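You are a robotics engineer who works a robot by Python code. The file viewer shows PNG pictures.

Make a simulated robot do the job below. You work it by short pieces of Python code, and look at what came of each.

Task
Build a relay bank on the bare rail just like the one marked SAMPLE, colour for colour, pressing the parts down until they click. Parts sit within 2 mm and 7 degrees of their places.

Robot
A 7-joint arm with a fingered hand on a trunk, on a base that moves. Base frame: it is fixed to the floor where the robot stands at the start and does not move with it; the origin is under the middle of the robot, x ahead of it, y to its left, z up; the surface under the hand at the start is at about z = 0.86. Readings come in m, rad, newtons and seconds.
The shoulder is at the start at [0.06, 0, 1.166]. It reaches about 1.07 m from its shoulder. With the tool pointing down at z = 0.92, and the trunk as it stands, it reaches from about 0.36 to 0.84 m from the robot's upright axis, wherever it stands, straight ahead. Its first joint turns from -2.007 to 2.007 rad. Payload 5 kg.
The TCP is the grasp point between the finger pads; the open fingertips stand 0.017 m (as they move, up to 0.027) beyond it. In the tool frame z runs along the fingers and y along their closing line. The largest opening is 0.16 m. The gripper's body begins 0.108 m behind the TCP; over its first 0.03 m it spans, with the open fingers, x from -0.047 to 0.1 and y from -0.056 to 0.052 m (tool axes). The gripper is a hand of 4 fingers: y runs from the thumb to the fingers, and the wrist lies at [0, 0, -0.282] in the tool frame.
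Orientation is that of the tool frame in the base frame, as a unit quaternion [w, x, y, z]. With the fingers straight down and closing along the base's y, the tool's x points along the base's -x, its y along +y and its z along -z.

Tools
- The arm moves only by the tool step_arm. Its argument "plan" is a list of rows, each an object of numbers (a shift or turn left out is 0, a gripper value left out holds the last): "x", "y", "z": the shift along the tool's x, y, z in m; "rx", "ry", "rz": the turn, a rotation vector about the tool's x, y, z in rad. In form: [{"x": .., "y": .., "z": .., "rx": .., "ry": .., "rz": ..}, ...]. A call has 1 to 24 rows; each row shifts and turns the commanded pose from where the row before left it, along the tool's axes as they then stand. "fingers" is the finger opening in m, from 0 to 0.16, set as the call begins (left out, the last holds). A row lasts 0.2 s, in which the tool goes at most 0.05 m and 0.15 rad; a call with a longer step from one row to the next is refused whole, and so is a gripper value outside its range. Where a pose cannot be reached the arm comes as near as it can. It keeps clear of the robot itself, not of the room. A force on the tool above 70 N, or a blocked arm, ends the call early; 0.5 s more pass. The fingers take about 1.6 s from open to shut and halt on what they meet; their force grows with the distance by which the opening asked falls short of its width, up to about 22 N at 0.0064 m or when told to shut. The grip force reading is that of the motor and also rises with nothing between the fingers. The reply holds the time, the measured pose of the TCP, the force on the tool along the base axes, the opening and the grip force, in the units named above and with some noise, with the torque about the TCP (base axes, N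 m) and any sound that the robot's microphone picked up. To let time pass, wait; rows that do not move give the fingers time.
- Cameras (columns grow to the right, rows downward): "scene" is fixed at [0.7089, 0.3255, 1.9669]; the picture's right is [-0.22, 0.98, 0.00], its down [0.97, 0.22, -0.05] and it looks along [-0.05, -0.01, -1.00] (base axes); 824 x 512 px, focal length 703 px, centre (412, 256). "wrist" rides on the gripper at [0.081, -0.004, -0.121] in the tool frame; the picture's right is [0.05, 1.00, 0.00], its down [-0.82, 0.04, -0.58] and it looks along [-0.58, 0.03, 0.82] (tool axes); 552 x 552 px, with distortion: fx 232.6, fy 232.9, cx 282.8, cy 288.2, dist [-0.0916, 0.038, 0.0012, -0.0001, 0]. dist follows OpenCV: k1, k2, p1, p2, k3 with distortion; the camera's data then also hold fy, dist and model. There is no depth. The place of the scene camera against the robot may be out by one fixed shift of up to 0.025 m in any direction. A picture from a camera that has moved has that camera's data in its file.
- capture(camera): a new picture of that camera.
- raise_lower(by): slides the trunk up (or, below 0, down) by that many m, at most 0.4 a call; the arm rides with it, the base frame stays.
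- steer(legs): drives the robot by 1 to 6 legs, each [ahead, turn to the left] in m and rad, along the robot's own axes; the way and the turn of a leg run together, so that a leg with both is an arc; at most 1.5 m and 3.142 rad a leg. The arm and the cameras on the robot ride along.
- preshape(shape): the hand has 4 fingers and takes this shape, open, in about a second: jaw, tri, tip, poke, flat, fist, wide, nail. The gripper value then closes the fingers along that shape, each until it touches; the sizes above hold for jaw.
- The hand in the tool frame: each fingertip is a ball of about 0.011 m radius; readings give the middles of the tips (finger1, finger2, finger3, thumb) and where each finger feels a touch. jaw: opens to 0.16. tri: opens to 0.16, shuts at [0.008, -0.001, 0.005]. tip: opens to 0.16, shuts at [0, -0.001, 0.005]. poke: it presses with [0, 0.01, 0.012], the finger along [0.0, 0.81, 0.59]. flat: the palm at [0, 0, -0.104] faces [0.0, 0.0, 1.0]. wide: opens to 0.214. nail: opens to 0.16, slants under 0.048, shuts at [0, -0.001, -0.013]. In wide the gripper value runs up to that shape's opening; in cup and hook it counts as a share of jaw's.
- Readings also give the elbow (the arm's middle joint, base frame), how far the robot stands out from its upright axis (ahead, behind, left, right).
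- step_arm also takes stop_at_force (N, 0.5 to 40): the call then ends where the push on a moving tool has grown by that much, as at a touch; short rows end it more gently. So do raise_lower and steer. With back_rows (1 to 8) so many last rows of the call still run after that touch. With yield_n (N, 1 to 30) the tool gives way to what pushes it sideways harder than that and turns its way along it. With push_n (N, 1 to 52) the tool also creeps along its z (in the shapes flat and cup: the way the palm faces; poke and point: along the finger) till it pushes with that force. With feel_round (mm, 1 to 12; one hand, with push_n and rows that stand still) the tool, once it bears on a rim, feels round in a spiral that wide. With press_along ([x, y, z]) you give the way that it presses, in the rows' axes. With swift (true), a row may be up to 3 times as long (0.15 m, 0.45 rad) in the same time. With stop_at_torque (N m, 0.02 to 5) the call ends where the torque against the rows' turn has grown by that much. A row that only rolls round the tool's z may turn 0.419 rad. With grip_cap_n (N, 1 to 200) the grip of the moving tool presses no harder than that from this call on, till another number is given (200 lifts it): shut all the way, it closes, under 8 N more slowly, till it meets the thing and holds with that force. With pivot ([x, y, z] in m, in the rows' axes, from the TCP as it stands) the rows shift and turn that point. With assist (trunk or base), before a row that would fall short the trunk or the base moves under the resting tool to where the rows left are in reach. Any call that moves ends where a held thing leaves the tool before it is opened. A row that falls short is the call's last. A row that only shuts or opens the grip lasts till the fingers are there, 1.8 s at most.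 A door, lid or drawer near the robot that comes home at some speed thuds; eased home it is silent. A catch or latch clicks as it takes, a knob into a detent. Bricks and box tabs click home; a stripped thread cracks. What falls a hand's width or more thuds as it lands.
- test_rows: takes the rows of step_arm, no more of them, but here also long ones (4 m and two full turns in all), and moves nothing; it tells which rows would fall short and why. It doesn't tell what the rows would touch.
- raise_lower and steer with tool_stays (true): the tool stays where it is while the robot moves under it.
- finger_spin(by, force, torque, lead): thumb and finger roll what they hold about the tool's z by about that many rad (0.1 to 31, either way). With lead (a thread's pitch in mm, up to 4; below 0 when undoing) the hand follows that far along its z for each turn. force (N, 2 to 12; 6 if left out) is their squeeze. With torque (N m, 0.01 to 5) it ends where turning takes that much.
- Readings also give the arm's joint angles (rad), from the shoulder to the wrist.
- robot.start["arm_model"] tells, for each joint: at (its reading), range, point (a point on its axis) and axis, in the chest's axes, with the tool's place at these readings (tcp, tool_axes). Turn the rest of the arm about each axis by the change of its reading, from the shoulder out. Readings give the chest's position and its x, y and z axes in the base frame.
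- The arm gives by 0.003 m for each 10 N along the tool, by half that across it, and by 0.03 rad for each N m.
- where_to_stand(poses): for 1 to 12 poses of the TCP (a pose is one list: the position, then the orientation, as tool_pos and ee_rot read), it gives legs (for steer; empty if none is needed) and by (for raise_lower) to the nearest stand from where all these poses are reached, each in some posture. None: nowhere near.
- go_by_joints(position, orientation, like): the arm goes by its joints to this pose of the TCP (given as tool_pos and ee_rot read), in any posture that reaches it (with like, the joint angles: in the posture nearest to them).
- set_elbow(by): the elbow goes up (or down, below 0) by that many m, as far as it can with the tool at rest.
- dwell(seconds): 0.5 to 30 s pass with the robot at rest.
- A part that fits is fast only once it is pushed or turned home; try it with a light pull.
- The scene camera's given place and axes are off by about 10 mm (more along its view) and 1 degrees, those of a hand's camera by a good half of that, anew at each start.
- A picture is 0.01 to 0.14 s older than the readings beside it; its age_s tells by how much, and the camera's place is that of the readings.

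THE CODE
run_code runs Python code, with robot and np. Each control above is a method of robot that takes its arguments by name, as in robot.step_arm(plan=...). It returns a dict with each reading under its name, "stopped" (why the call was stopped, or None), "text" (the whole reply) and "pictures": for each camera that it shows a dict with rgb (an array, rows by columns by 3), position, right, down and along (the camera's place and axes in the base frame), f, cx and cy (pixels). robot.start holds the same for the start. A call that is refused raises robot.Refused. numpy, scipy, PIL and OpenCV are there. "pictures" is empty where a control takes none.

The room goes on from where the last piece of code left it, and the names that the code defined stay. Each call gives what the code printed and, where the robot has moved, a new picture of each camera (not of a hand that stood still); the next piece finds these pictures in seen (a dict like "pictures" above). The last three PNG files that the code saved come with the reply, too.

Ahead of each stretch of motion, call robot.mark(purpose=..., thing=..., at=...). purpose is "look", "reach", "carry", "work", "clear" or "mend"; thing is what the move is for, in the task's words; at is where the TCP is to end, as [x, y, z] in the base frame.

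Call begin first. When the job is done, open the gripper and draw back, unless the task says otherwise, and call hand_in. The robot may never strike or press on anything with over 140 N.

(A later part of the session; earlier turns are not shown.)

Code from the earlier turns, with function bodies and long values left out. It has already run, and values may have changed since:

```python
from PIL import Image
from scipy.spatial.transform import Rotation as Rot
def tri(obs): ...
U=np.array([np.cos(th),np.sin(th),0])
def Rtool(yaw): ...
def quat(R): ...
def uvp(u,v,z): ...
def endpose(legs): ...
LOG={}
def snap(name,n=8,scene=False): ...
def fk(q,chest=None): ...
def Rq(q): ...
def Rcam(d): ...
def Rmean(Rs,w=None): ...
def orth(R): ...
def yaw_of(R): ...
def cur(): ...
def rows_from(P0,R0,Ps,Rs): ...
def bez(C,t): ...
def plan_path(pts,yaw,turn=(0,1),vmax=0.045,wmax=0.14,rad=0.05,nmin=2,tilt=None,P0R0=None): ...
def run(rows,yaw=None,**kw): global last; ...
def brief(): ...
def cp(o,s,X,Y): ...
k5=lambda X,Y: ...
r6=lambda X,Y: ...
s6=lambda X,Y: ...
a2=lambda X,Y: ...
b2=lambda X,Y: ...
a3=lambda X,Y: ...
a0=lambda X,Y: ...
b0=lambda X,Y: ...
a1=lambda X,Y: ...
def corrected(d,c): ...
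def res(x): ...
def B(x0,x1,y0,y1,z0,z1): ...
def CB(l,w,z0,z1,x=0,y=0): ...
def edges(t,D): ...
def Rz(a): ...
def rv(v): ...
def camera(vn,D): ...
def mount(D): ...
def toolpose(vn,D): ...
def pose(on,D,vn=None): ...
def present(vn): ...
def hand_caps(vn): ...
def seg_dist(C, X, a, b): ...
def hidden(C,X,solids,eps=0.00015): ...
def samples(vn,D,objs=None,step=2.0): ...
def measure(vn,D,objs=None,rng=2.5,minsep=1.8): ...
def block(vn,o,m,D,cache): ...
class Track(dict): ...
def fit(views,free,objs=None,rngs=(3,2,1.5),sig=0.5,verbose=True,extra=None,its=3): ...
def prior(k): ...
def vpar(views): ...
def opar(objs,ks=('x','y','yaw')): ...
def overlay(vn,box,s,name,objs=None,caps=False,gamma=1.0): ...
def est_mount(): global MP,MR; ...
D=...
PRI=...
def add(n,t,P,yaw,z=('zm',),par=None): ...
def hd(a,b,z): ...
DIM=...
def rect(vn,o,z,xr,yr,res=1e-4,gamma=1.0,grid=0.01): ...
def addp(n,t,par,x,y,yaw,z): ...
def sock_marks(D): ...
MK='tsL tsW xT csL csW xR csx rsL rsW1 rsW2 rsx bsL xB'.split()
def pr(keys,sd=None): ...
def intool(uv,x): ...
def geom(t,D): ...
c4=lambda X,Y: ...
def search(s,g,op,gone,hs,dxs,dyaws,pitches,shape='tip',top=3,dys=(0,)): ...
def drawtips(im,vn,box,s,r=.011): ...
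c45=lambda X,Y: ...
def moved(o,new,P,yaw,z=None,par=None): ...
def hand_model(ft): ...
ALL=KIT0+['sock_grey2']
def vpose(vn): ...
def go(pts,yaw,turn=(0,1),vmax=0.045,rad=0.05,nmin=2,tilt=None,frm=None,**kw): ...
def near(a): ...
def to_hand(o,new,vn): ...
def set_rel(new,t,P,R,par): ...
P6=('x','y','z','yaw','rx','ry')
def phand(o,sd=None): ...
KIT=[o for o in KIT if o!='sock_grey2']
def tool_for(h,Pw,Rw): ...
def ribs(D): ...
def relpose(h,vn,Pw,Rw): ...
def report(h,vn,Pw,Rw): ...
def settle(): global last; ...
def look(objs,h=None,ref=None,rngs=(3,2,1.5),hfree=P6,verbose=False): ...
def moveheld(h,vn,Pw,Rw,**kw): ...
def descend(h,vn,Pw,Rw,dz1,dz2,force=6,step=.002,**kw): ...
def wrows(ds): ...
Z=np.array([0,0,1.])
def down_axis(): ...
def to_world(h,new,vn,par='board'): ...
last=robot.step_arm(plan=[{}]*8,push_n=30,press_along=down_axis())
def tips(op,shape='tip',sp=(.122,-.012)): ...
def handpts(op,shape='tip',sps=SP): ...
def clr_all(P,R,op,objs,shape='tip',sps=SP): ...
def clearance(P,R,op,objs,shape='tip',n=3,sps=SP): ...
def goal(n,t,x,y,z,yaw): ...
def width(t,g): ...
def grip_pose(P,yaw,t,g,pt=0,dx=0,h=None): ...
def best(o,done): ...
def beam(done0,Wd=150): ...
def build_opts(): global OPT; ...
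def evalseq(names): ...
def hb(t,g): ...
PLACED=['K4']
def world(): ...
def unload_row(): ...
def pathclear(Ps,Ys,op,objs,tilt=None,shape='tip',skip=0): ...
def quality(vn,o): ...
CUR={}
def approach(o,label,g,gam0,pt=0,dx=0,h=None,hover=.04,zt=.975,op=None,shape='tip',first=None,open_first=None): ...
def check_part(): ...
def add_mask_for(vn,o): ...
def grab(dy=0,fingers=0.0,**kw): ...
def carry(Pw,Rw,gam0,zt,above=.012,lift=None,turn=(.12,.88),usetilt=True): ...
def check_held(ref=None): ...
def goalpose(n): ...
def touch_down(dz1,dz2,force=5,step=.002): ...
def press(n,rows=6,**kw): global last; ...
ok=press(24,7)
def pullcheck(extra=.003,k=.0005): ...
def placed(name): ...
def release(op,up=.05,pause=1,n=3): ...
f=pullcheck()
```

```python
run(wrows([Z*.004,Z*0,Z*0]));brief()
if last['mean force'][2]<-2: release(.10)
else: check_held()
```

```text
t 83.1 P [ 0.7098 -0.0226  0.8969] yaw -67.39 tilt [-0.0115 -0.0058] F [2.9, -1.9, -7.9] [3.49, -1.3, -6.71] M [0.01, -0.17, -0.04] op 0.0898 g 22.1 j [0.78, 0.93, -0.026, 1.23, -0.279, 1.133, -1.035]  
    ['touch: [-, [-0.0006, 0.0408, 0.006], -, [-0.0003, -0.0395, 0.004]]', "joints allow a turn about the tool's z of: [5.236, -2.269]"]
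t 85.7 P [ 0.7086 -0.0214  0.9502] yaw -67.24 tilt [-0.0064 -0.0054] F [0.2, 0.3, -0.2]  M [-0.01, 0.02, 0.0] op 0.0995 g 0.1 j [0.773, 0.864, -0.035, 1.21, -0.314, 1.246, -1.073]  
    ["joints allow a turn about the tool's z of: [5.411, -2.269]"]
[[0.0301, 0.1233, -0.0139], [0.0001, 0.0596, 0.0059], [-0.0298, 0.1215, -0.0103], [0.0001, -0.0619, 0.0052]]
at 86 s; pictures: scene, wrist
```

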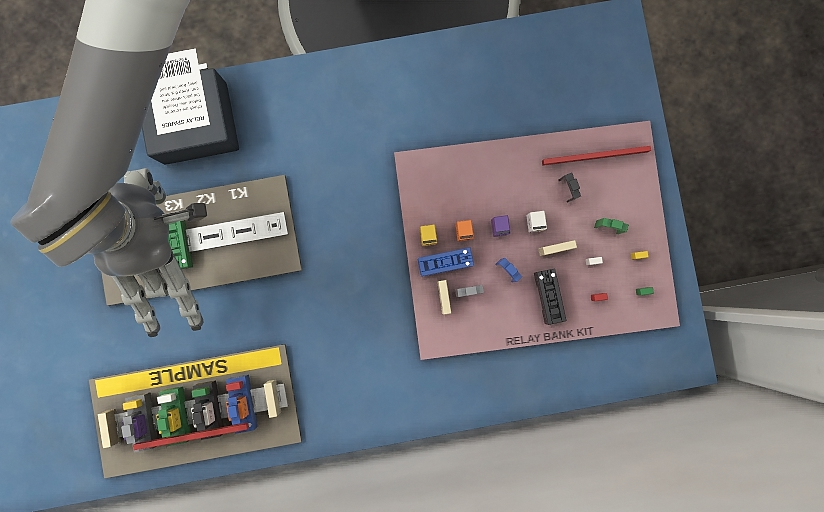

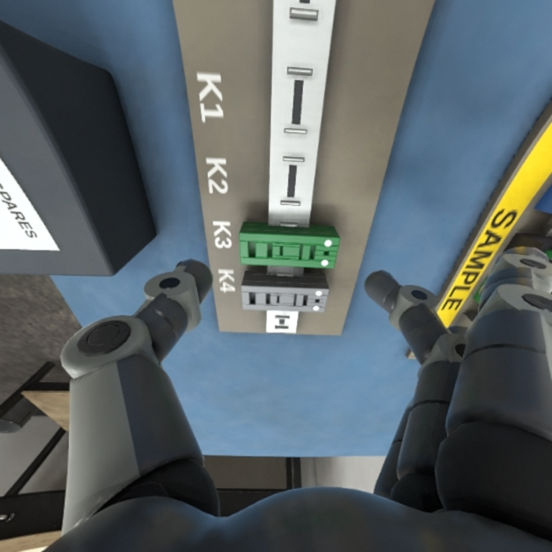

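```python
def refit_placed(views,objs,verbose=True):
    for o in objs:
        for k in('rx','ry'): PRI[o+'.'+k]=(0,.005)
    sd=fit(views,vpar(views)+opar(objs,P6),rngs=(2,1.5),verbose=verbose,objs=PLACED+['board'])
    for o in objs: phand(o,sd)
vn=look(PLACED+['board']);RV=['w17',vn];refit_placed(RV,['K3','K4'])
ok=approach('sock_blue','blue socket',90,-156,dx=-.002,op=.089)
print(ok,clearance(*grip_pose(pose('sock_blue',D)[0],D['sock_blue.yaw'],'sock',90,0,-.002),.089,[k for k in KIT if k!='sock_blue']))
overlay(CUR['vn'],(130,150,450,380),4,'a.png');
```

```text
w23 view corr [-1.06  1.35  1.27 -0.12  0.65 -0.74]
w17 560 med 0.14; w23 685 med 0.14; 
K3 {'x': 0.56, 'y': -24.95, 'z': 1.88, 'yaw': 0.01, 'rx': 0.05, 'ry': -0.13} [0.1, 0.18, 0.29, 0.15, 0.2, 0.23]
K4 {'x': -0.0, 'y': -75.33, 'z': 1.44, 'yaw': -0.01, 'rx': -0.12, 'ry': -0.13} [0.08, 0.13, 0.15, 0.13, 0.2, 0.14]
rows 15 path clearance ((19.7, 'clip_blue', 'th'), 14)
t 89.2 P [0.6497 0.3773 0.939 ] yaw -156.18 tilt [-0.0019 -0.001 ] F [0.1, -0.3, -0.7]  M [0.0, -0.01, 0.01] op 0.0887 g 0.0 j [-0.07, 0.756, -0.356, 1.501, 0.0, 1.101, 0.962]  
    ["joints allow a turn about the tool's z of: [3.491, -4.538]"]
w24 view corr [-0.19 -0.44  0.73 -0.99  0.07 -0.42]
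sock_blue moved [-0.07 -0.09  0.  ] 0.17 quality (249, 0.84, 0.22) tips [[0.0294, 0.1224, -0.0121], [0.0, 0.0548, 0.0066], [-0.0301, 0.1251, -0.0151], [-0.0001, -0.0568, 0.0042]]
True [(8.0, 'clip_blue', 'th'), (12.8, 'rel_orange', 'th'), (15.9, 'rel_purple', 'th')]
at 90 s; pictures: scene, wrist, a.png
```

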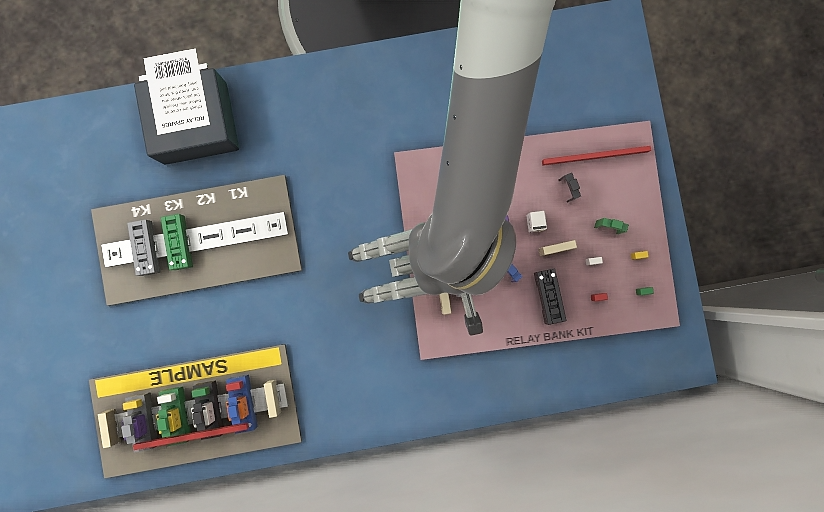

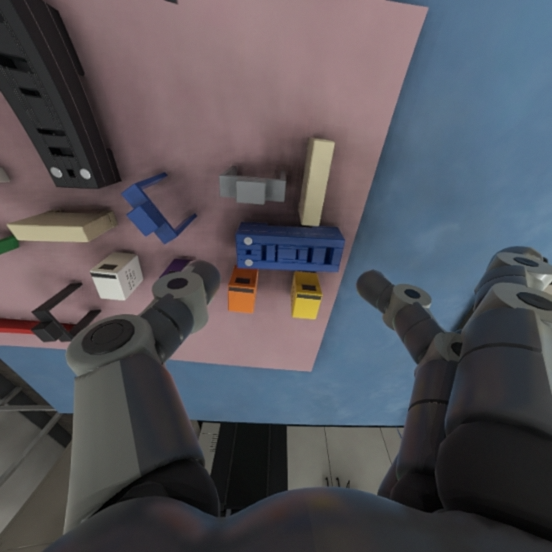

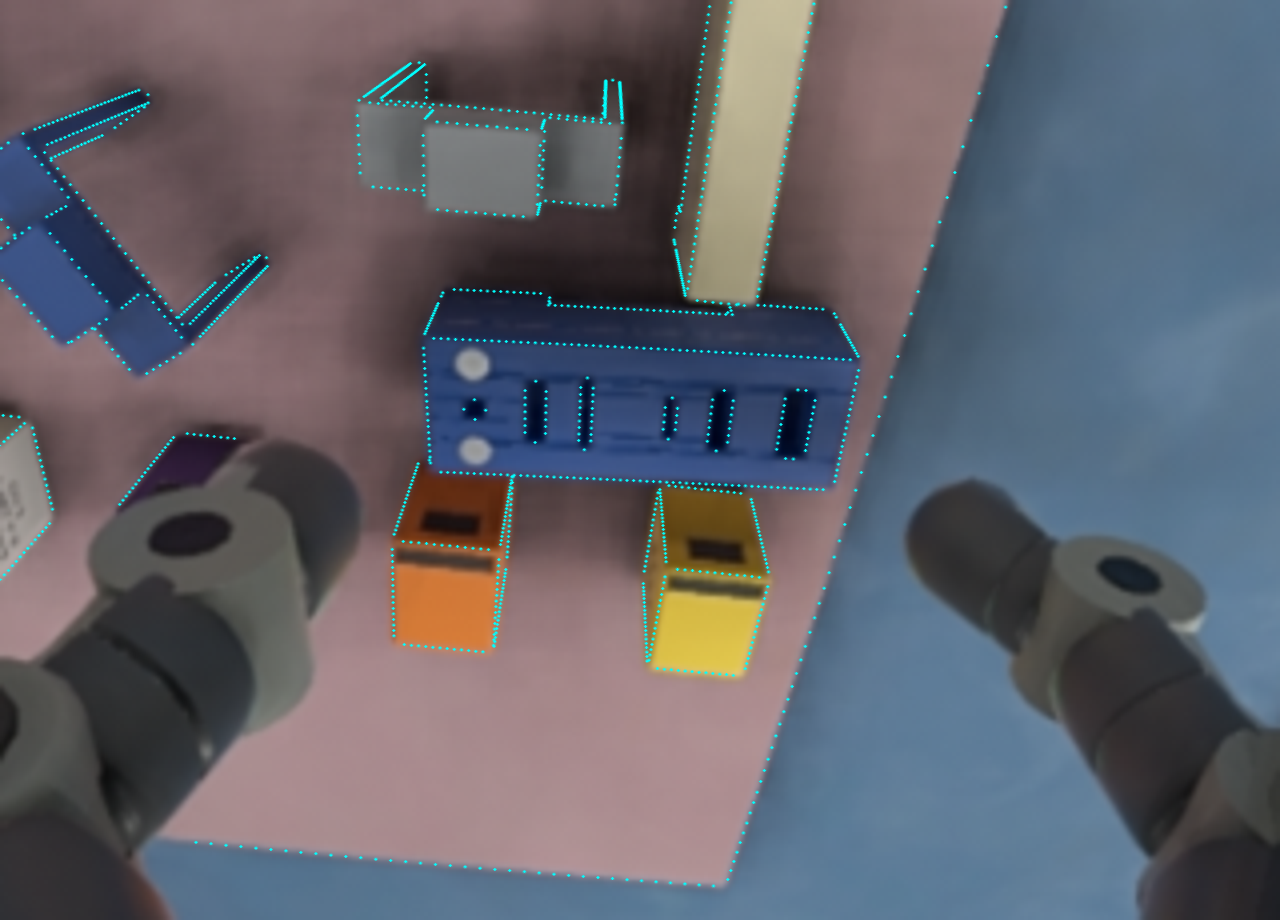

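```python
def level(h):
    for k in('rx','ry'): D[h+'.'+k]=PRI[h+'.'+k][0]
CUR['dx']=0
if grab(fingers=0.066):
    sp=last['fingertips'][0][1]
    if sp<0.117:
        level(CUR['h_']);carry(*goalpose('sock_blue'),-247,.985);print(last['fingertips'])
        overlay(CUR['vn'],(110,130,470,400),3.6,'a.png')
```

```text
t 91.7 P [0.6534 0.377  0.8981] yaw -156.20 tilt [-0.0003  0.0004] F [-0.3, -0.4, 0.3]  M [0.0, 0.01, 0.01] op 0.0887 g 0.0 j [-0.054, 0.82, -0.339, 1.496, 0.045, 1.028, 0.969]  
    ["joints allow a turn about the tool's z of: [3.142, -4.538]"]
t 93.0 P [0.6535 0.377  0.898 ] yaw -156.17 tilt [-0.0018  0.0007] F [0.1, 0.0, -1.3] [-0.11, -0.09, -0.05] M [-0.02, -0.02, 0.0] op 0.0729 g 22.0 j [-0.054, 0.82, -0.339, 1.496, 0.045, 1.026, 0.969]  
    ['touch: [-, [-0.0002, 0.0388, 0.0058], -, [-0.0001, -0.0412, 0.0042]]', "joints allow a turn about the tool's z of: [3.142, -4.538]"]
w25 view corr [-0.05  0.03  1.41 -0.8  -0.34 -0.92]
h3 {'x': 0.12, 'y': -0.96, 'z': -23.64, 'yaw': -90.06, 'rx': 0.01, 'ry': -0.1} 
h3 {'x': -0.82, 'y': -1.4, 'z': -22.91, 'yaw': -90.63, 'rx': -1.31, 'ry': -0.97} [0.14, 0.1, 0.15, 0.19, 0.21, 0.26]
quality (284, 0.88, 0.2) tips [[0.0308, 0.1103, -0.0033], [0.0001, 0.0457, 0.0061], [-0.0303, 0.1097, -0.0038], [0.0001, -0.0507, 0.0035]]
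rows 16 path clearance ((-8.6, 'box', 'f1'), 14)
t 96.9 P [0.667  0.0697 0.9075] yaw -246.57 tilt [-0.0018 -0.0029] F [0.6, 1.3, -0.4]  M [0.03, -0.03, -0.03] op 0.0883 g 22.7 j [0.213, 0.904, -0.705, 1.503, 0.344, 1.155, 1.794]  
    ['touch: [-, [0.0007, 0.039, 0.0068], -, [-0.0001, -0.0402, 0.0034]]', "joints allow a turn about the tool's z of: [2.269, -5.585]"]
h3 {'x': -0.34, 'y': -1.37, 'z': -22.85, 'yaw': -90.21, 'rx': 0.44, 'ry': -1.17} [0.11, 0.09, 0.14, 0.17, 0.21, 0.25]
w26 view corr [-0.13 -1.25 -0.01 -0.53 -0.71 -1.01]
quality (298, 0.9, 0.2)
offset mm [-1.64  1.91 11.39] deg [ 0.57 -1.11  0.58]
[[0.0297, 0.0946, 0.0056], [0.0001, 0.0457, 0.0061], [-0.0299, 0.0943, 0.0035], [0.0004, -0.0494, 0.0038]]
at 97 s; pictures: scene, wrist, a.png
```

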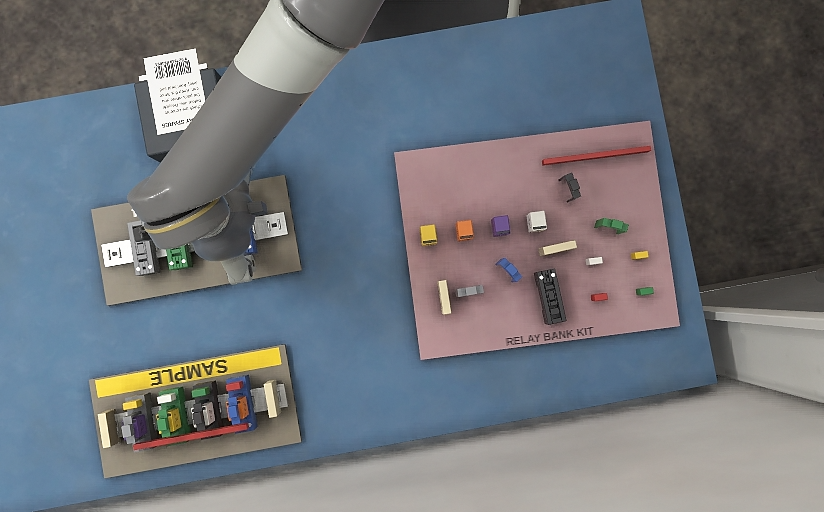

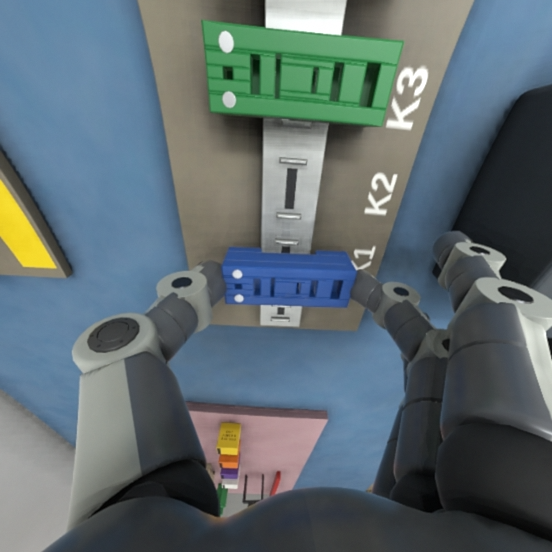

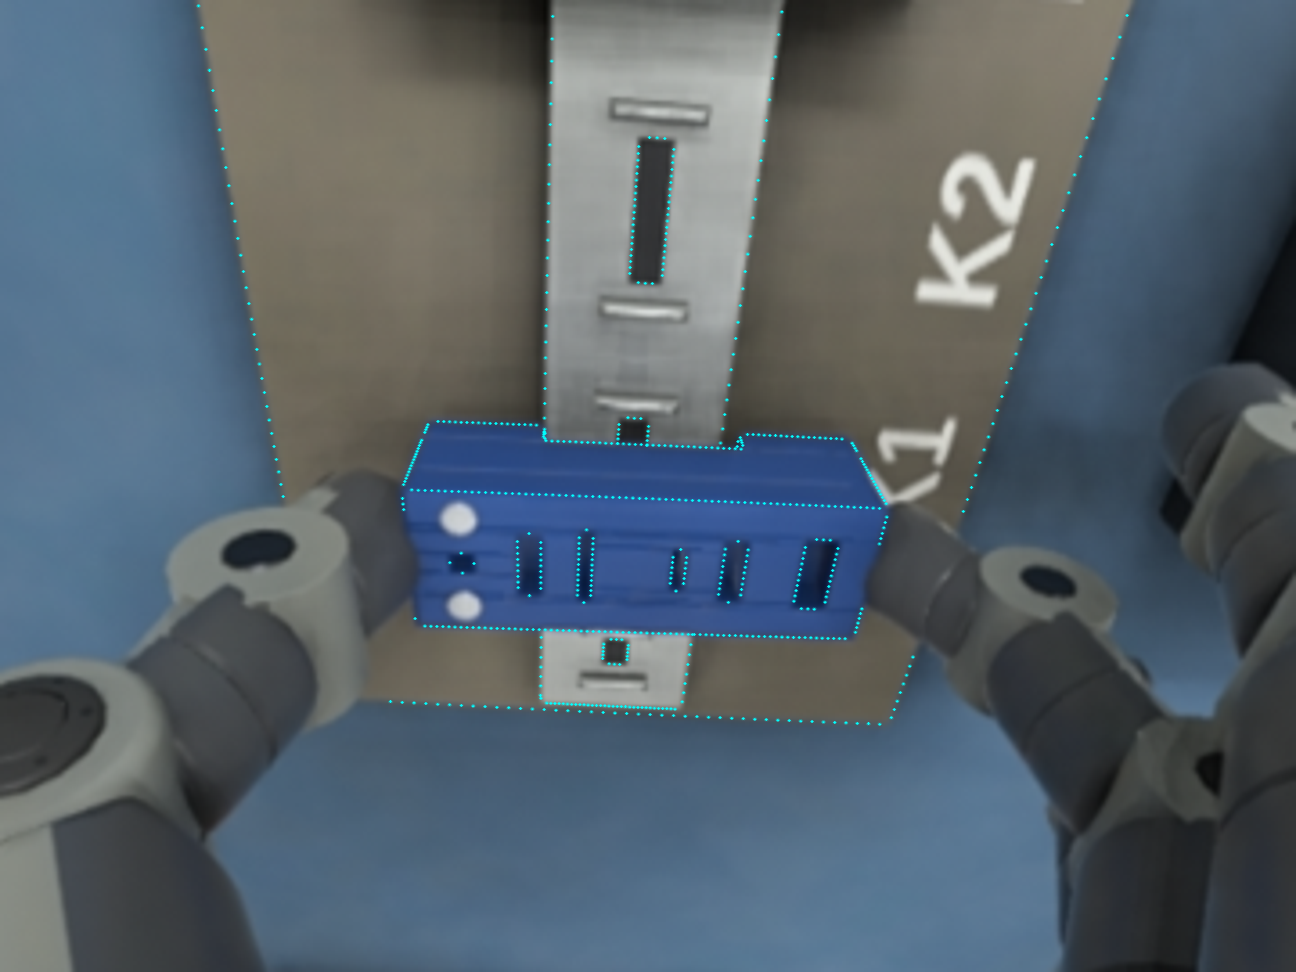

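```python
d,e=touch_down(.008,-.004)
if np.abs(d[:2]).max()<.0008:
    ok=press(24,7);check_held();print(ok)
```

```text
t 99.0 P [0.6695 0.0694 0.9014] yaw -247.02 tilt [-0.0178  0.0031] F [0.0, 0.2, 0.0]  M [-0.02, -0.03, -0.02] op 0.0882 g 22.0 j [0.209, 0.929, -0.71, 1.48, 0.335, 1.169, 1.813] STOP stopped in row 5: the force on the tool changed by as much as was asked; the commanded pose now lies on the row's line, as far along as the tool got
    ['touch: [-, [0.0, 0.0382, 0.006], -, [-0.0004, -0.041, 0.0035]]', "joints allow a turn about the tool's z of: [2.269, -5.585]", "stopped in row 5: the force on the tool changed by as much as was asked; the commanded pose now lies on the row's line, as far along as the tool got"]
h3 {'x': -0.61, 'y': -1.31, 'z': -22.35, 'yaw': -90.09, 'rx': -0.13, 'ry': -1.05} [0.11, 0.09, 0.13, 0.17, 0.2, 0.25]
w27 view corr [-1.06 -0.2   0.02 -0.47 -0.8  -0.69]
quality (299, 0.9, 0.15)
offset mm [-0.15  0.07  5.83] deg [-0.29 -0.06  0.15]
t 100.6 P [0.6711 0.0688 0.8936] yaw -247.12 tilt [-0.0131  0.0081] F [-1.0, 1.8, 20.9] [0.08, 1.13, 15.1] M [0.03, 0.01, 0.0] op 0.0891 g 21.7 j [0.213, 0.941, -0.705, 1.48, 0.353, 1.148, 1.813]  
    ['touch: [-, [-0.0012, 0.0387, 0.0052], -, [-0.0003, -0.0407, 0.0036]]', "joints allow a turn about the tool's z of: [2.094, -5.76]", 'heard: snap']
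h3 {'x': -0.29, 'y': -1.05, 'z': -19.74, 'yaw': -90.28, 'rx': 0.9, 'ry': -1.09} [0.1, 0.09, 0.13, 0.17, 0.2, 0.24]
w28 view corr [-0.1  -0.53  0.55  0.32  0.24 -1.27]
quality (304, 0.93, 0.18)
offset mm [-0.32 -0.01  0.49] deg [ 0.57 -0.33 -0.04]
True
at 101 s; pictures: scene, wrist
```

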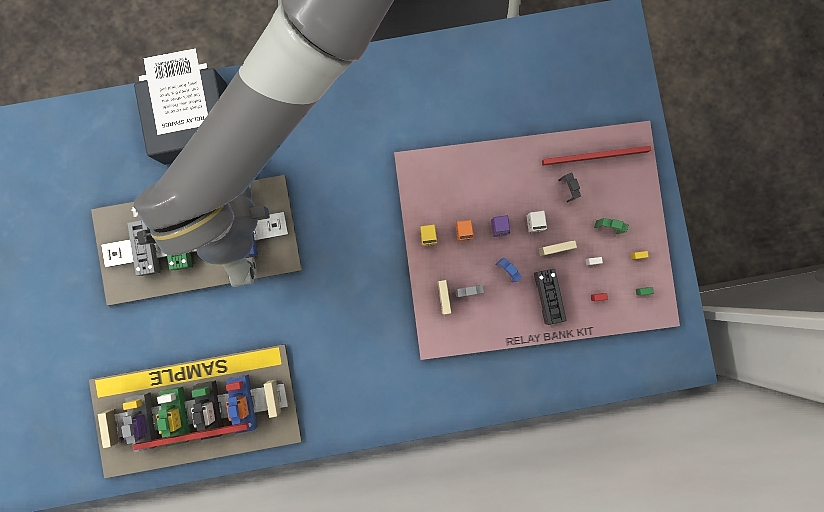

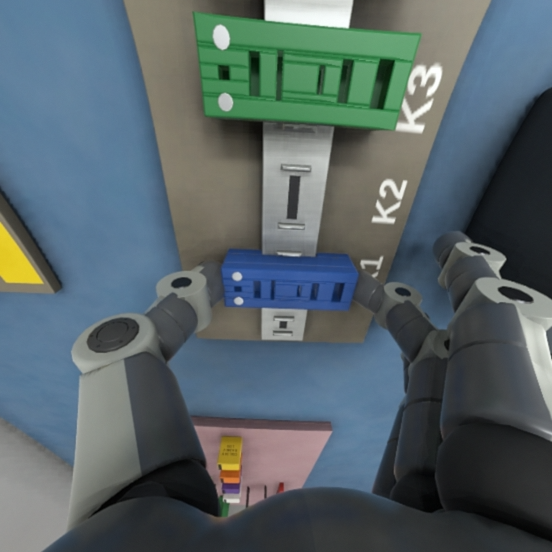

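```python
def pullcheck(extra=.003,k=.00064):
    F=np.array(last['contact_force']);d=F*np.array([.00025,.00025,k])+Z*extra
    run(wrows([d*.5,d*.5,d*0,d*0]));brief();return last['mean force'][2]
placed('K1')
f=pullcheck()
if f<-1.5:
    P0=cur()[0];robot.mark(purpose='clear',thing='blue socket',at=[round(float(x),4) for x in P0+Z*.063+U*.012])
    run(wrows([Z*.001,Z*.002+U*.002,Z*.015+U*.004,Z*.025+U*.004,Z*.02+U*.002]),fingers=.106);brief();print(last['fingertips'])
    settle();vn=look(PLACED+['board']);RV.append(vn);refit_placed(RV,['K1','K3','K4'])
    LOG['s3']=snap('s3',scene=True);LOG['s3']['objs']=['box'];print('box',quality('s3','box'))
```

```text
K1 {'x': -0.32, 'y': 74.99, 'z': 1.99, 'yaw': -0.04, 'rx': 0.57, 'ry': -0.33} 
t 101.5 P [0.6697 0.069  0.8964] yaw -247.07 tilt [-0.0225  0.0016] F [0.5, -1.3, -8.7] [1.7, -2.41, -8.43] M [-0.02, -0.07, -0.04] op 0.0887 g 21.9 j [0.209, 0.934, -0.71, 1.484, 0.342, 1.161, 1.813]  
    ['touch: [-, [-0.0008, 0.0392, 0.006], -, [0.0007, -0.041, 0.0035]]', "joints allow a turn about the tool's z of: [2.269, -5.585]"]
t 103.0 P [0.6798 0.0744 0.963 ] yaw -247.01 tilt [-0.0194  0.0033] F [-0.5, -0.3, 0.1]  M [0.01, -0.01, 0.0] op 0.1063 g 0.1 j [0.188, 0.867, -0.754, 1.417, 0.237, 1.311, 1.815]  
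    ["joints allow a turn about the tool's z of: [2.269, -5.585]"]
[[0.0295, 0.1238, -0.0137], [-0.0002, 0.0643, 0.0055], [-0.0298, 0.1231, -0.0132], [-0.0001, -0.0653, 0.0035]]
w29 view corr [ 0.64  0.07 -0.84  0.38 -0.91 -0.23]
w17 560 med 0.15; w23 681 med 0.14; w29 762 med 0.18; 
K1 {'x': -0.35, 'y': 74.94, 'z': 1.63, 'yaw': -0.04, 'rx': -0.14, 'ry': -0.05} [0.13, 0.16, 0.33, 0.16, 0.2, 0.25]
K3 {'x': 0.51, 'y': -25.09, 'z': 1.69, 'yaw': -0.06, 'rx': 0.04, 'ry': -0.08} [0.09, 0.12, 0.18, 0.09, 0.19, 0.2]
K4 {'x': 0.03, 'y': -75.2, 'z': 1.48, 'yaw': 0.09, 'rx': 0.06, 'ry': -0.15} [0.07, 0.1, 0.14, 0.07, 0.13, 0.13]
box (252, 0.18, 0.31)
at 103 s; pictures: scene, wrist
```

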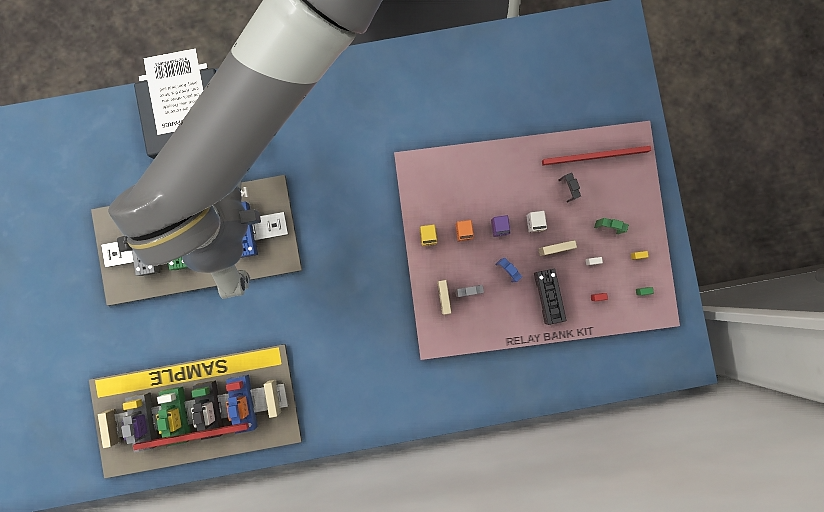

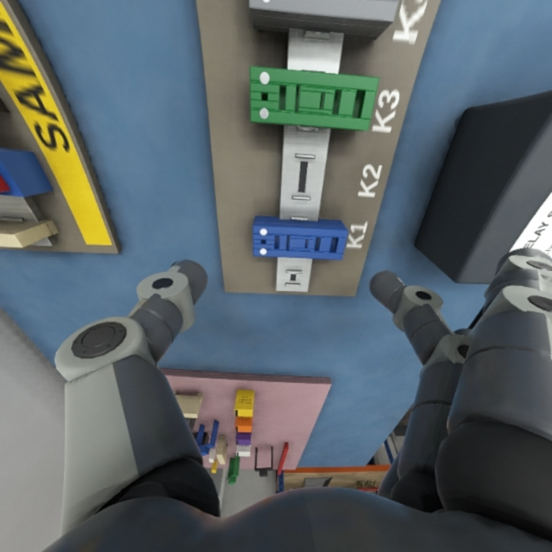

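```python
def carry(Pw,Rw,gam0,zt,above=.012,lift=(),turn=(.12,.88)):
    c=CUR;h=c['h_'];Pt,y,tl=tool_for(h,Pw,Rw);y+=2*np.pi*np.round((np.radians(gam0)-y)/(2*np.pi));c.update(Pw=Pw,Rw=Rw)
    robot.mark(purpose='carry',thing=c['label'],at=[round(float(x),4) for x in Pt])
    P0,R0,y0=cur();pre=wrows([Z*k for k in lift]);P0=P0+Z*sum(lift)
    pts=[[P0[0],P0[1],zt],[Pt[0],Pt[1],zt],Pt+Z*above]
    rows,Ps,Ys=plan_path(pts,y,turn=turn,tilt=tl,rad=.04,P0R0=(P0,R0,y0))
    print('rows',len(rows),'path clearance',pathclear(Ps,Ys,width(c['t'],c['g']),KIT+PLACED+['box'],tilt=tl,shape=c['shape']))
    run(pre+rows,y);brief();settle();return check_held()
def brief():
    P,R,y=cur();r=last
    tl=Rot.from_matrix(Rtool(y).T@R).as_rotvec()
    print('t',r['time'],'P',P,'yaw %.2f'%np.degrees(y),'tilt',tl[:2],'F',r['contact_force'],r.get('mean force',''),'M',r['moment'],'op',r['opening'],'g',r['grasp_force'],'STOP '+r['stopped'][:70] if r['stopped'] else '')
    extra=[l for l in r['text'].split('\n') if l.split(':')[0] not in ('time','tool_pos','ee_rot','contact_force','moment','opening','grasp_force','shape','fingertips','joint angles','elbow','trunk travel left (down, up)','robot x, y, heading','stands out','chest position','chest axes','mean force') and not l.startswith(('joints allow','stopped in'))]
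    if extra: print('   ',extra)
ok=approach('rel_yellow','yellow relay',90,-251,zt=.975,hover=.035)
print(ok,last['joint angles']);overlay(CUR['vn'],(190,170,400,340),5,'a.png');
```

```text
rows 9 path clearance ((22.0, 'rel_yellow', 'f2'), 8)
t 105.7 P [0.6178 0.3454 0.9416] yaw -250.16 tilt [0.0013 0.0019] F [0.4, 0.2, 0.1]  M [-0.08, -0.01, 0.02] op 0.0354 g 0.1 
w30 view corr [-0.33  0.38  0.36  1.33 -0.73 -0.73]
rel_yellow moved [-0.29 -0.03  0.  ] 1.04 quality (95, 0.86, 0.19) tips [[0.0305, 0.1246, -0.0155], [0.0003, 0.0282, 0.0063], [-0.0295, 0.1242, -0.0147], [-0.0003, -0.0307, 0.0041]]
True [-0.354, 0.796, -0.798, 1.658, 0.351, 1.145, 2.285]
at 106 s; pictures: scene, wrist, a.png
```

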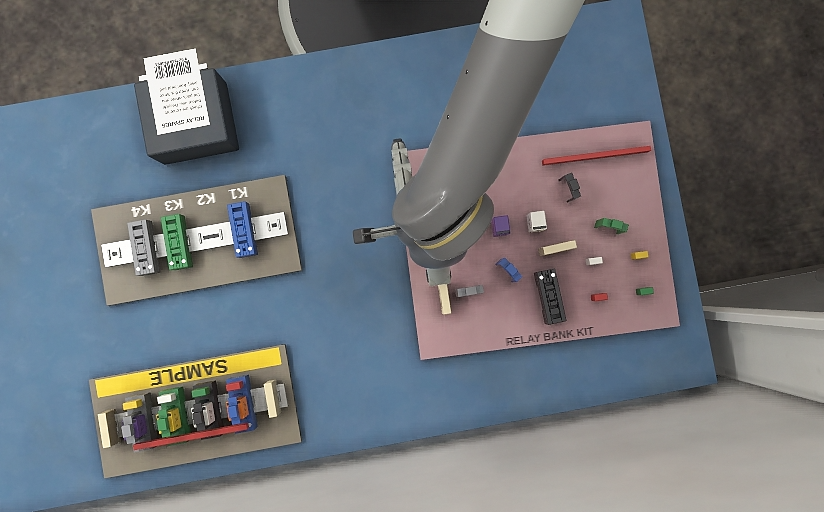

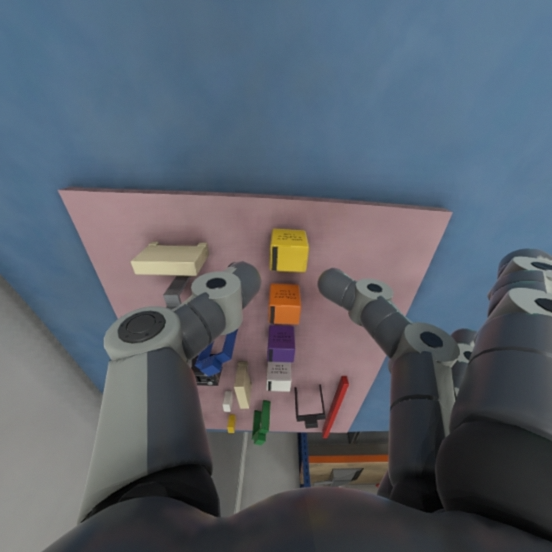

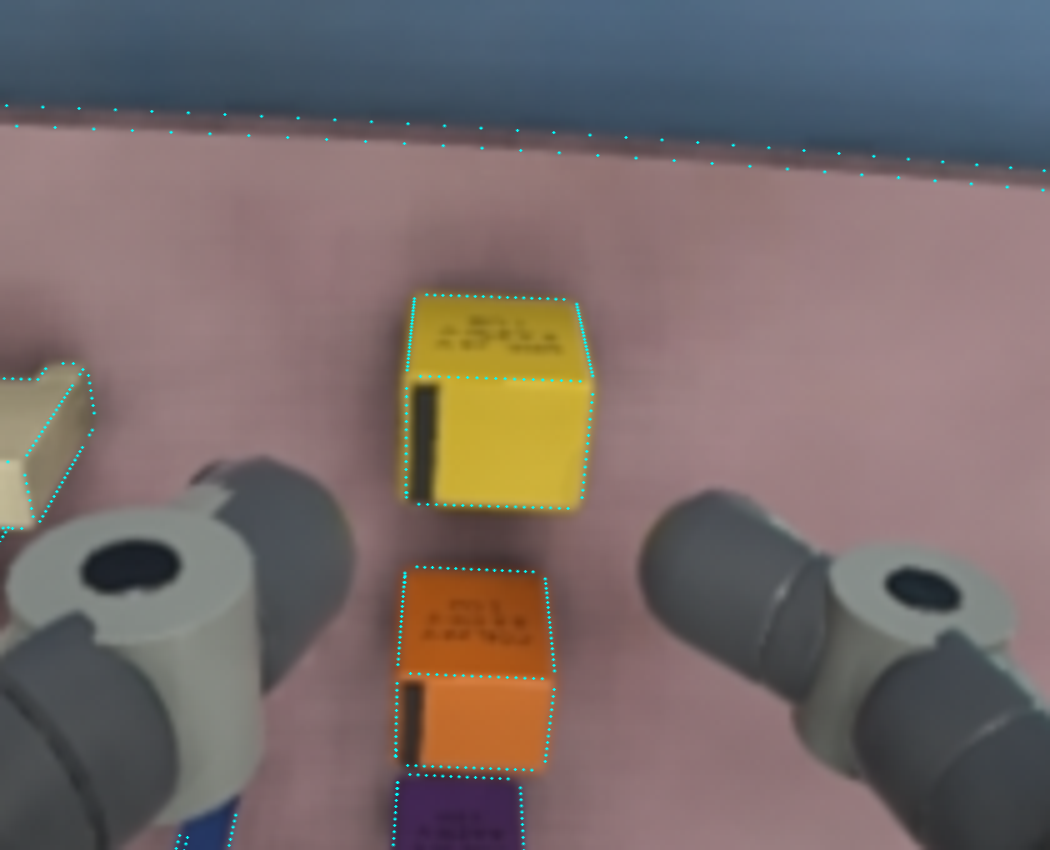

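```python
_geom2=geom
def geom(t,D):
    if t=='rel': return [CB(D['rL'],D['rW'],0,D['rH'])],[CB(D['rsl'],D['rsw'],D['rH'],D['rH'],D['rsp'])]
    return _geom2(t,D)
D.update(rsl=.0036,rsw=.019,rsp=.0104)
RL=['rel_yellow','rel_orange','rel_purple','rel_white'];vs=['w3','w4','w5','w18','w24',CUR['vn']]
sd=fit(vs,['rL','rW','rH','rsl','rsw','rsp']+opar(RL),objs=RL,rngs=(1.5,1.2));pr(['rL','rW','rH','rsl','rsw','rsp'],sd);print([round(np.degrees(D[o+'.yaw']),1) for o in RL])
def goal_on(name,sock):
    """place of a part on the socket as it really sits"""
    Ps,Rs=pose(sock,D);Rb=pose('board',D)[1];Rs=Rz(D['board.yaw']+D[sock+'.yaw']);t=name.split('_')[0];top=pose('board',D)[0][2]+.0016+D['sH']
    x,dz,yaw={'rel':(D['xR'],0,np.pi),'clip':(D['xR'],-.0055,0),'tag':(D['xT'],0,np.pi/2)}[t]
    P=Ps+Rs@[x,0,0];P[2]=top+dz;return P,Rs@Rz(yaw)
if grab(fingers=0.012):
    level(CUR['h_']);carry(*goal_on('rel','K3'),-67,1.0,above=.022,lift=(.004,.008))
    a=overlay(CUR['vn'],(210,210,370,360),5,None);b=np.array(Image.fromarray(LOG[CUR['vn']]['rgb']).crop((210,210,370,360)).resize((800,750),Image.BICUBIC));Image.fromarray(np.hstack([a,b])).save('a.png')
```

```text
w3 356 med 0.24; w4 288 med 0.23; w5 206 med 0.42; w18 292 med 0.28; w24 370 med 0.34; w30 361 med 0.21; 
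{'rL': (27.3, 0.07), 'rW': (21.27, 0.06), 'rH': (33.21, 0.06), 'rsl': (3.57, 0.21), 'rsw': (19.83, 0.71), 'rsp': (10.62, 0.11)}
[np.float64(20.4), np.float64(19.8), np.float64(20.5), np.float64(19.3)]
t 108.0 P [0.6167 0.3439 0.908 ] yaw -249.58 tilt [-0.0069  0.0011] F [-0.7, -0.2, 0.3]  M [-0.03, -0.01, 0.02] op 0.0362 g 0.0 
t 108.9 P [0.6171 0.3436 0.9086] yaw -249.64 tilt [-0.0061  0.0008] F [0.4, -0.5, -0.9] [0.16, -0.14, -0.04] M [-0.02, 0.02, 0.01] op 0.0255 g 21.8 
    ['touch: [-, [0.0002, 0.0126, 0.0058], -, [0.0, -0.0143, 0.0039]]']
w31 view corr [0.12 0.54 0.2  0.23 0.2  1.07]
h4 {'x': 0.59, 'y': -0.71, 'z': -33.04, 'yaw': -89.96, 'rx': 0.08, 'ry': -0.37} 
h4 {'x': -0.14, 'y': -0.97, 'z': -31.24, 'yaw': -90.12, 'rx': 0.64, 'ry': -0.85} [0.21, 0.15, 0.38, 0.43, 0.27, 0.29]
quality (117, 0.93, 0.14) tips [[0.0307, 0.1213, -0.0116], [-0.0001, 0.0212, 0.005], [-0.0305, 0.1218, -0.0122], [0.0001, -0.0248, 0.0031]]
rows 28 path clearance ((36.5, 'K3', 'f2'), 27)
t 115.9 P [ 0.7119 -0.0234  0.9506] yaw -67.44 tilt [-0.0104  0.0016] F [0.5, -0.4, -0.8]  M [0.01, -0.03, 0.0] op 0.026 g 22.1 
    ['touch: [-, [0.0007, 0.0123, 0.0049], -, [0.0002, -0.0154, 0.0031]]']
h4 {'x': -0.24, 'y': -1.3, 'z': -31.3, 'yaw': -89.98, 'rx': -1.8, 'ry': -2.1} [0.23, 0.13, 0.4, 0.47, 0.28, 0.28]
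w32 view corr [-0.33 -0.8   0.96 -0.33  1.18 -1.38]
quality (123, 0.89, 0.22)
offset mm [ 1.25  0.42 19.4 ] deg [-1.85 -1.49 -0.03]
at 116 s; pictures: scene, wrist, a.png
```

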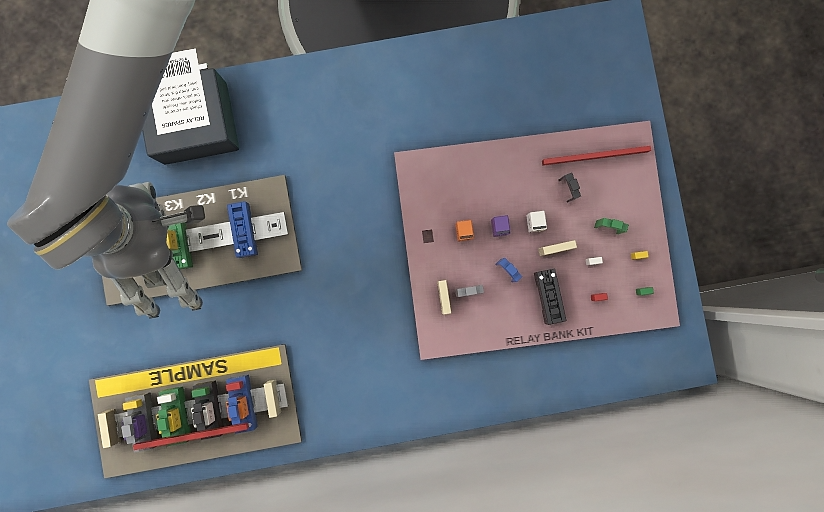

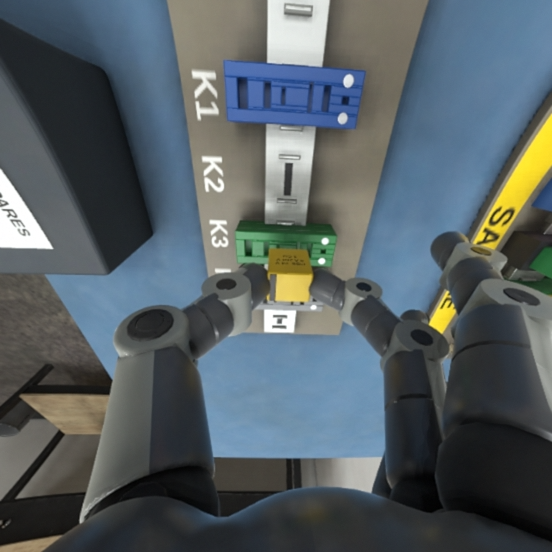

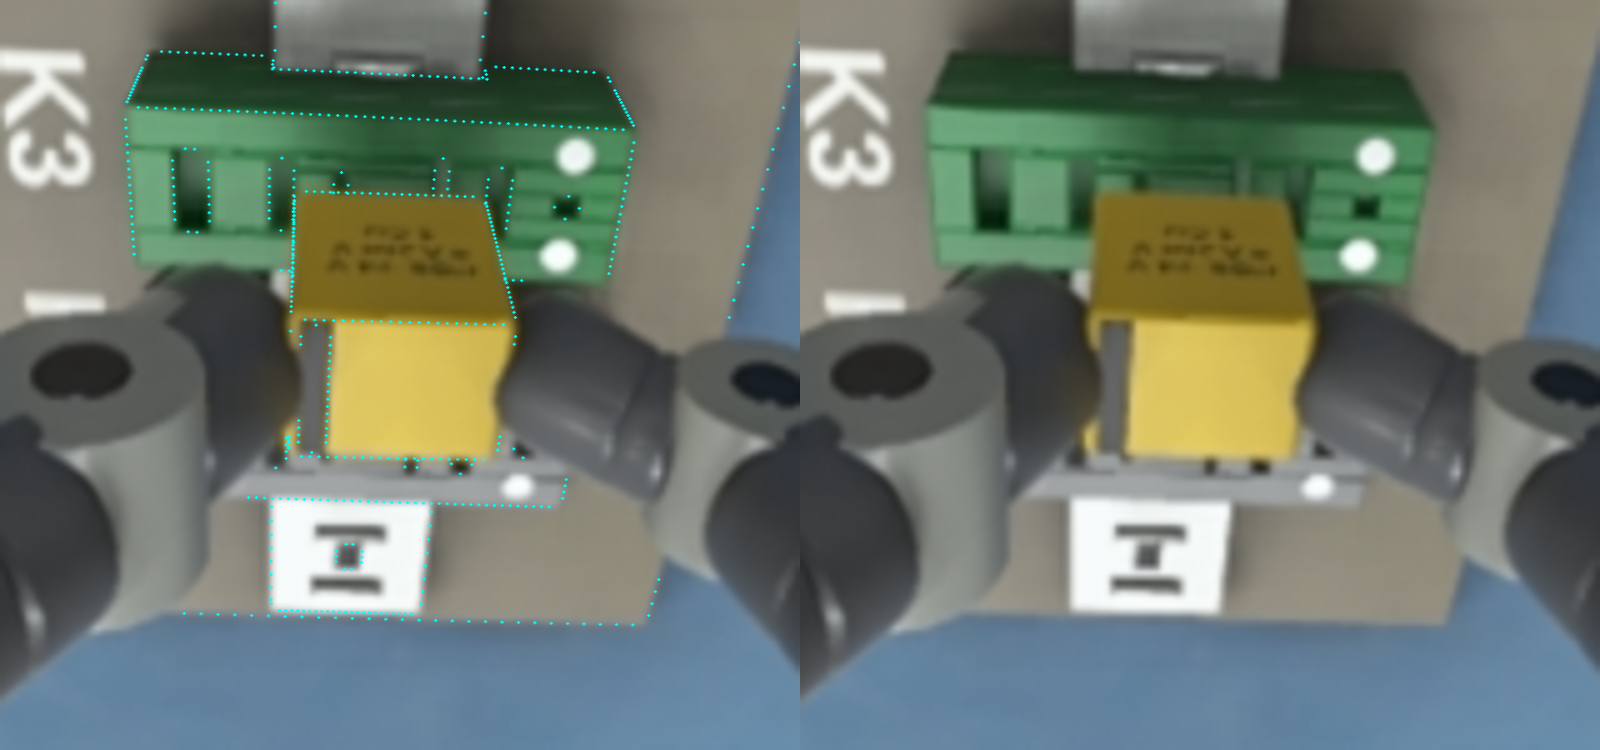

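```python
src=open('fw.py').read()
a=src.index('def samples');b=src.index('class Track')
s2=src[a:b]
s2=s2.replace("""for a,b in[(1,1),(1,-1),(-1,-1),(-1,1)]]).sum(0)
""","""for a,b in[(1,1),(1,-1),(-1,-1),(-1,1)]]);qd=np.array([(1,1),(1,-1),(-1,-1),(-1,1)])[occ.argmax(0)];occ=occ.sum(0)
        n1=-qd[:,:1]*e1/2e-4;n2=-qd[:,1:]*e2/2e-4;vw=R.T@(C-P)-X;f1=(vw*n1).sum(1)>0;f2=(vw*n2).sum(1)>0
        mm=np.cross(vw,T);mm/=np.linalg.norm(mm,axis=1)[:,None]+1e-12;mm*=np.sign((mm*(n1+n2)).sum(1))[:,None]
        Q=np.where((f1&f2)[:,None],(n1+n2)*.7071,mm)-n1-n2;Q[(occ!=1)|(ei>=ns)]=0
        bev=D.get('bev_'+OBJ[o]['t'],0.);keep=np.arange(len(ei));Qw=Q@R.T*bev
""")
s2=s2.replace("uv=proj(cam,Xw);ok&=","uv=proj(cam,Xw+Qw);ok&=")
s2=s2.replace("ei,tt,Xw,Tw,uv=ei[ok],tt[ok],Xw[ok],Tw[ok],uv[ok]","ei,tt,Xw,Tw,uv,Q=ei[ok],tt[ok],Xw[ok],Tw[ok],uv[ok],Q[ok]")
s2=s2.replace("tg=proj(cam,Xw+Tw*1e-4)-uv;","tg=proj(cam,Xw+Tw*1e-4)-proj(cam,Xw);")
s2=s2.replace("out[o]=dict(ei=ei,t=tt,","out[o]=dict(Q=Q,ei=ei,t=tt,").replace("out[o]=dict(ei=s['ei'][ok],","out[o]=dict(Q=s['Q'][ok],ei=s['ei'][ok],")
s2=s2.replace("X=A[m['ei']]+(Bb[m['ei']]-A[m['ei']])*m['t'][:,None]","X=A[m['ei']]+(Bb[m['ei']]-A[m['ei']])*m['t'][:,None]+m['Q']*D.get('bev_'+t,0.)")
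exec(s2)
for t in['rel','sock','tag','clip','stop','bar']: D['bev_'+t]=.0004;PRI['bev_'+t]=(.0004,.0006)
for k in('mL','mW'): PRI[k]=(D[k],.002)
VW=['s0','w0','w2','w3','w4','w5','w17','w18','w23','w24','w29','w30']
DM=[k for k in DIM if k not in('pitch','ey')]+['rsl','rsw','rsp']+['bev_'+t for t in['rel','sock','tag','clip','stop','bar']]
for o in['K1','K3','K4']: PRI[o+'.z']=(.0016,.0003)
sd=fit(VW,opar(ALL+['mat','board'])+opar(['K1','K3','K4'],P6)+vpar(VW)+DM+MK+['cs%d'%i for i in range(6)],rngs=(1.5,1.2,1.2));pr(DM+MK)
for o in['K1','K3','K4']: phand(o)
for vn in['w31','w32']:
    fit([vn],vpar([vn]),objs=[o for o in LOG[vn]['objs'] if o!='h4'],rngs=(1.5,1.2),verbose=False)
    sd=fit([vn],opar(['h4'],P6),objs=['h4'],rngs=(2,1.5,1.2),verbose=False);phand('h4',sd);print(quality(vn,'h4'))
    if vn=='w31': to_hand('rel_yellow','tmp',vn);phand('tmp');a=overlay(vn,(250,235,335,315),9,None,objs=['h4'])
b=overlay('w32',(250,235,335,315),9,None,objs=['h4']);Image.fromarray(np.hstack([a,b])).save('a.png')
```

```text
s0 2157 med 0.18; w0 409 med 0.15; w2 1354 med 0.17; w3 1671 med 0.14; w4 1222 med 0.19; w5 1372 med 0.16; w17 555 med 0.14; w18 1573 med 0.16; w23 684 med 0.12; w24 1643 med 0.18; w29 750 med 0.16; w30 1254 med 0.17; 
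{'sL': 80.07, 'sW': 27.93, 'sH': 26.36, 'snw': 36.69, 'snh': 6.66, 'rL': 27.82, 'rW': 21.91, 'rH': 33.75, 'tL': 19.33, 'tW': 9.55, 'tH': 21.37, 'bL': 166.02, 'bW': 7.69, 'bH': 13.64, 'eL': 49.96, 'eW': 11.85, 'eH': 36.11, 'enw': 35.67, 'enh': 6.83, 'cL': 37.95, 'cW': 11.9, 'cH': 43.9, 'ch': 40.88, 'cT': 2.89, 'ckL': 15.73, 'ckW': 11.76, 'ckH': 53.75, 'mL': 321.0, 'mW': 401.05, 'mT': 12.95, 'oL': 149.6, 'oW': 299.9, 'oT': 7.29, 'aL': 34.73, 'aW': 280.11, 'aH': 7.62, 'dL': 5.8, 'dW': 23.72, 'dW2': 7.5, 'zm': 874.69, 'zb': 871.17, 'rsl': 3.64, 'rsw': 20.32, 'rsp': 10.61, 'bev_rel': 1.36, 'bev_sock': 0.13, 'bev_tag': 0.53, 'bev_clip': 0.57, 'bev_stop': 0.58, 'bev_bar': 0.34, 'tsL': 5.86, 'tsW': 14.79, 'xT': -30.11, 'csL': 4.04, 'csW': 12.89, 'xR': 1.97, 'csx': 17.56, 'rsL': 2.39, 'rsW1': 9.02, 'rsW2': 15.18, 'rsx': 8.01, 'bsL': 4.12, 'xB': 30.98}
K1 {'x': -0.33, 'y': 74.94, 'z': 1.54, 'yaw': -0.02, 'rx': -0.11, 'ry': -0.05} 
K3 {'x': 0.55, 'y': -25.07, 'z': 1.58, 'yaw': -0.03, 'rx': 0.07, 'ry': -0.09} 
K4 {'x': 0.07, 'y': -75.19, 'z': 1.41, 'yaw': 0.1, 'rx': 0.05, 'ry': -0.13} 
h4 {'x': -0.06, 'y': -0.95, 'z': -32.48, 'yaw': -90.88, 'rx': -1.82, 'ry': -1.06} [0.21, 0.13, 0.39, 0.43, 0.37, 0.27]
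(122, 0.93, 0.13)
tmp {'x': 0.57, 'y': -0.71, 'z': -33.13, 'yaw': -90.3, 'rx': 0.07, 'ry': -0.37} 
h4 {'x': -0.3, 'y': -1.21, 'z': -31.52, 'yaw': -90.66, 'rx': -1.86, 'ry': -1.89} [0.22, 0.12, 0.38, 0.42, 0.28, 0.25]
(132, 0.93, 0.16)
at 116 s; pictures: a.png
```

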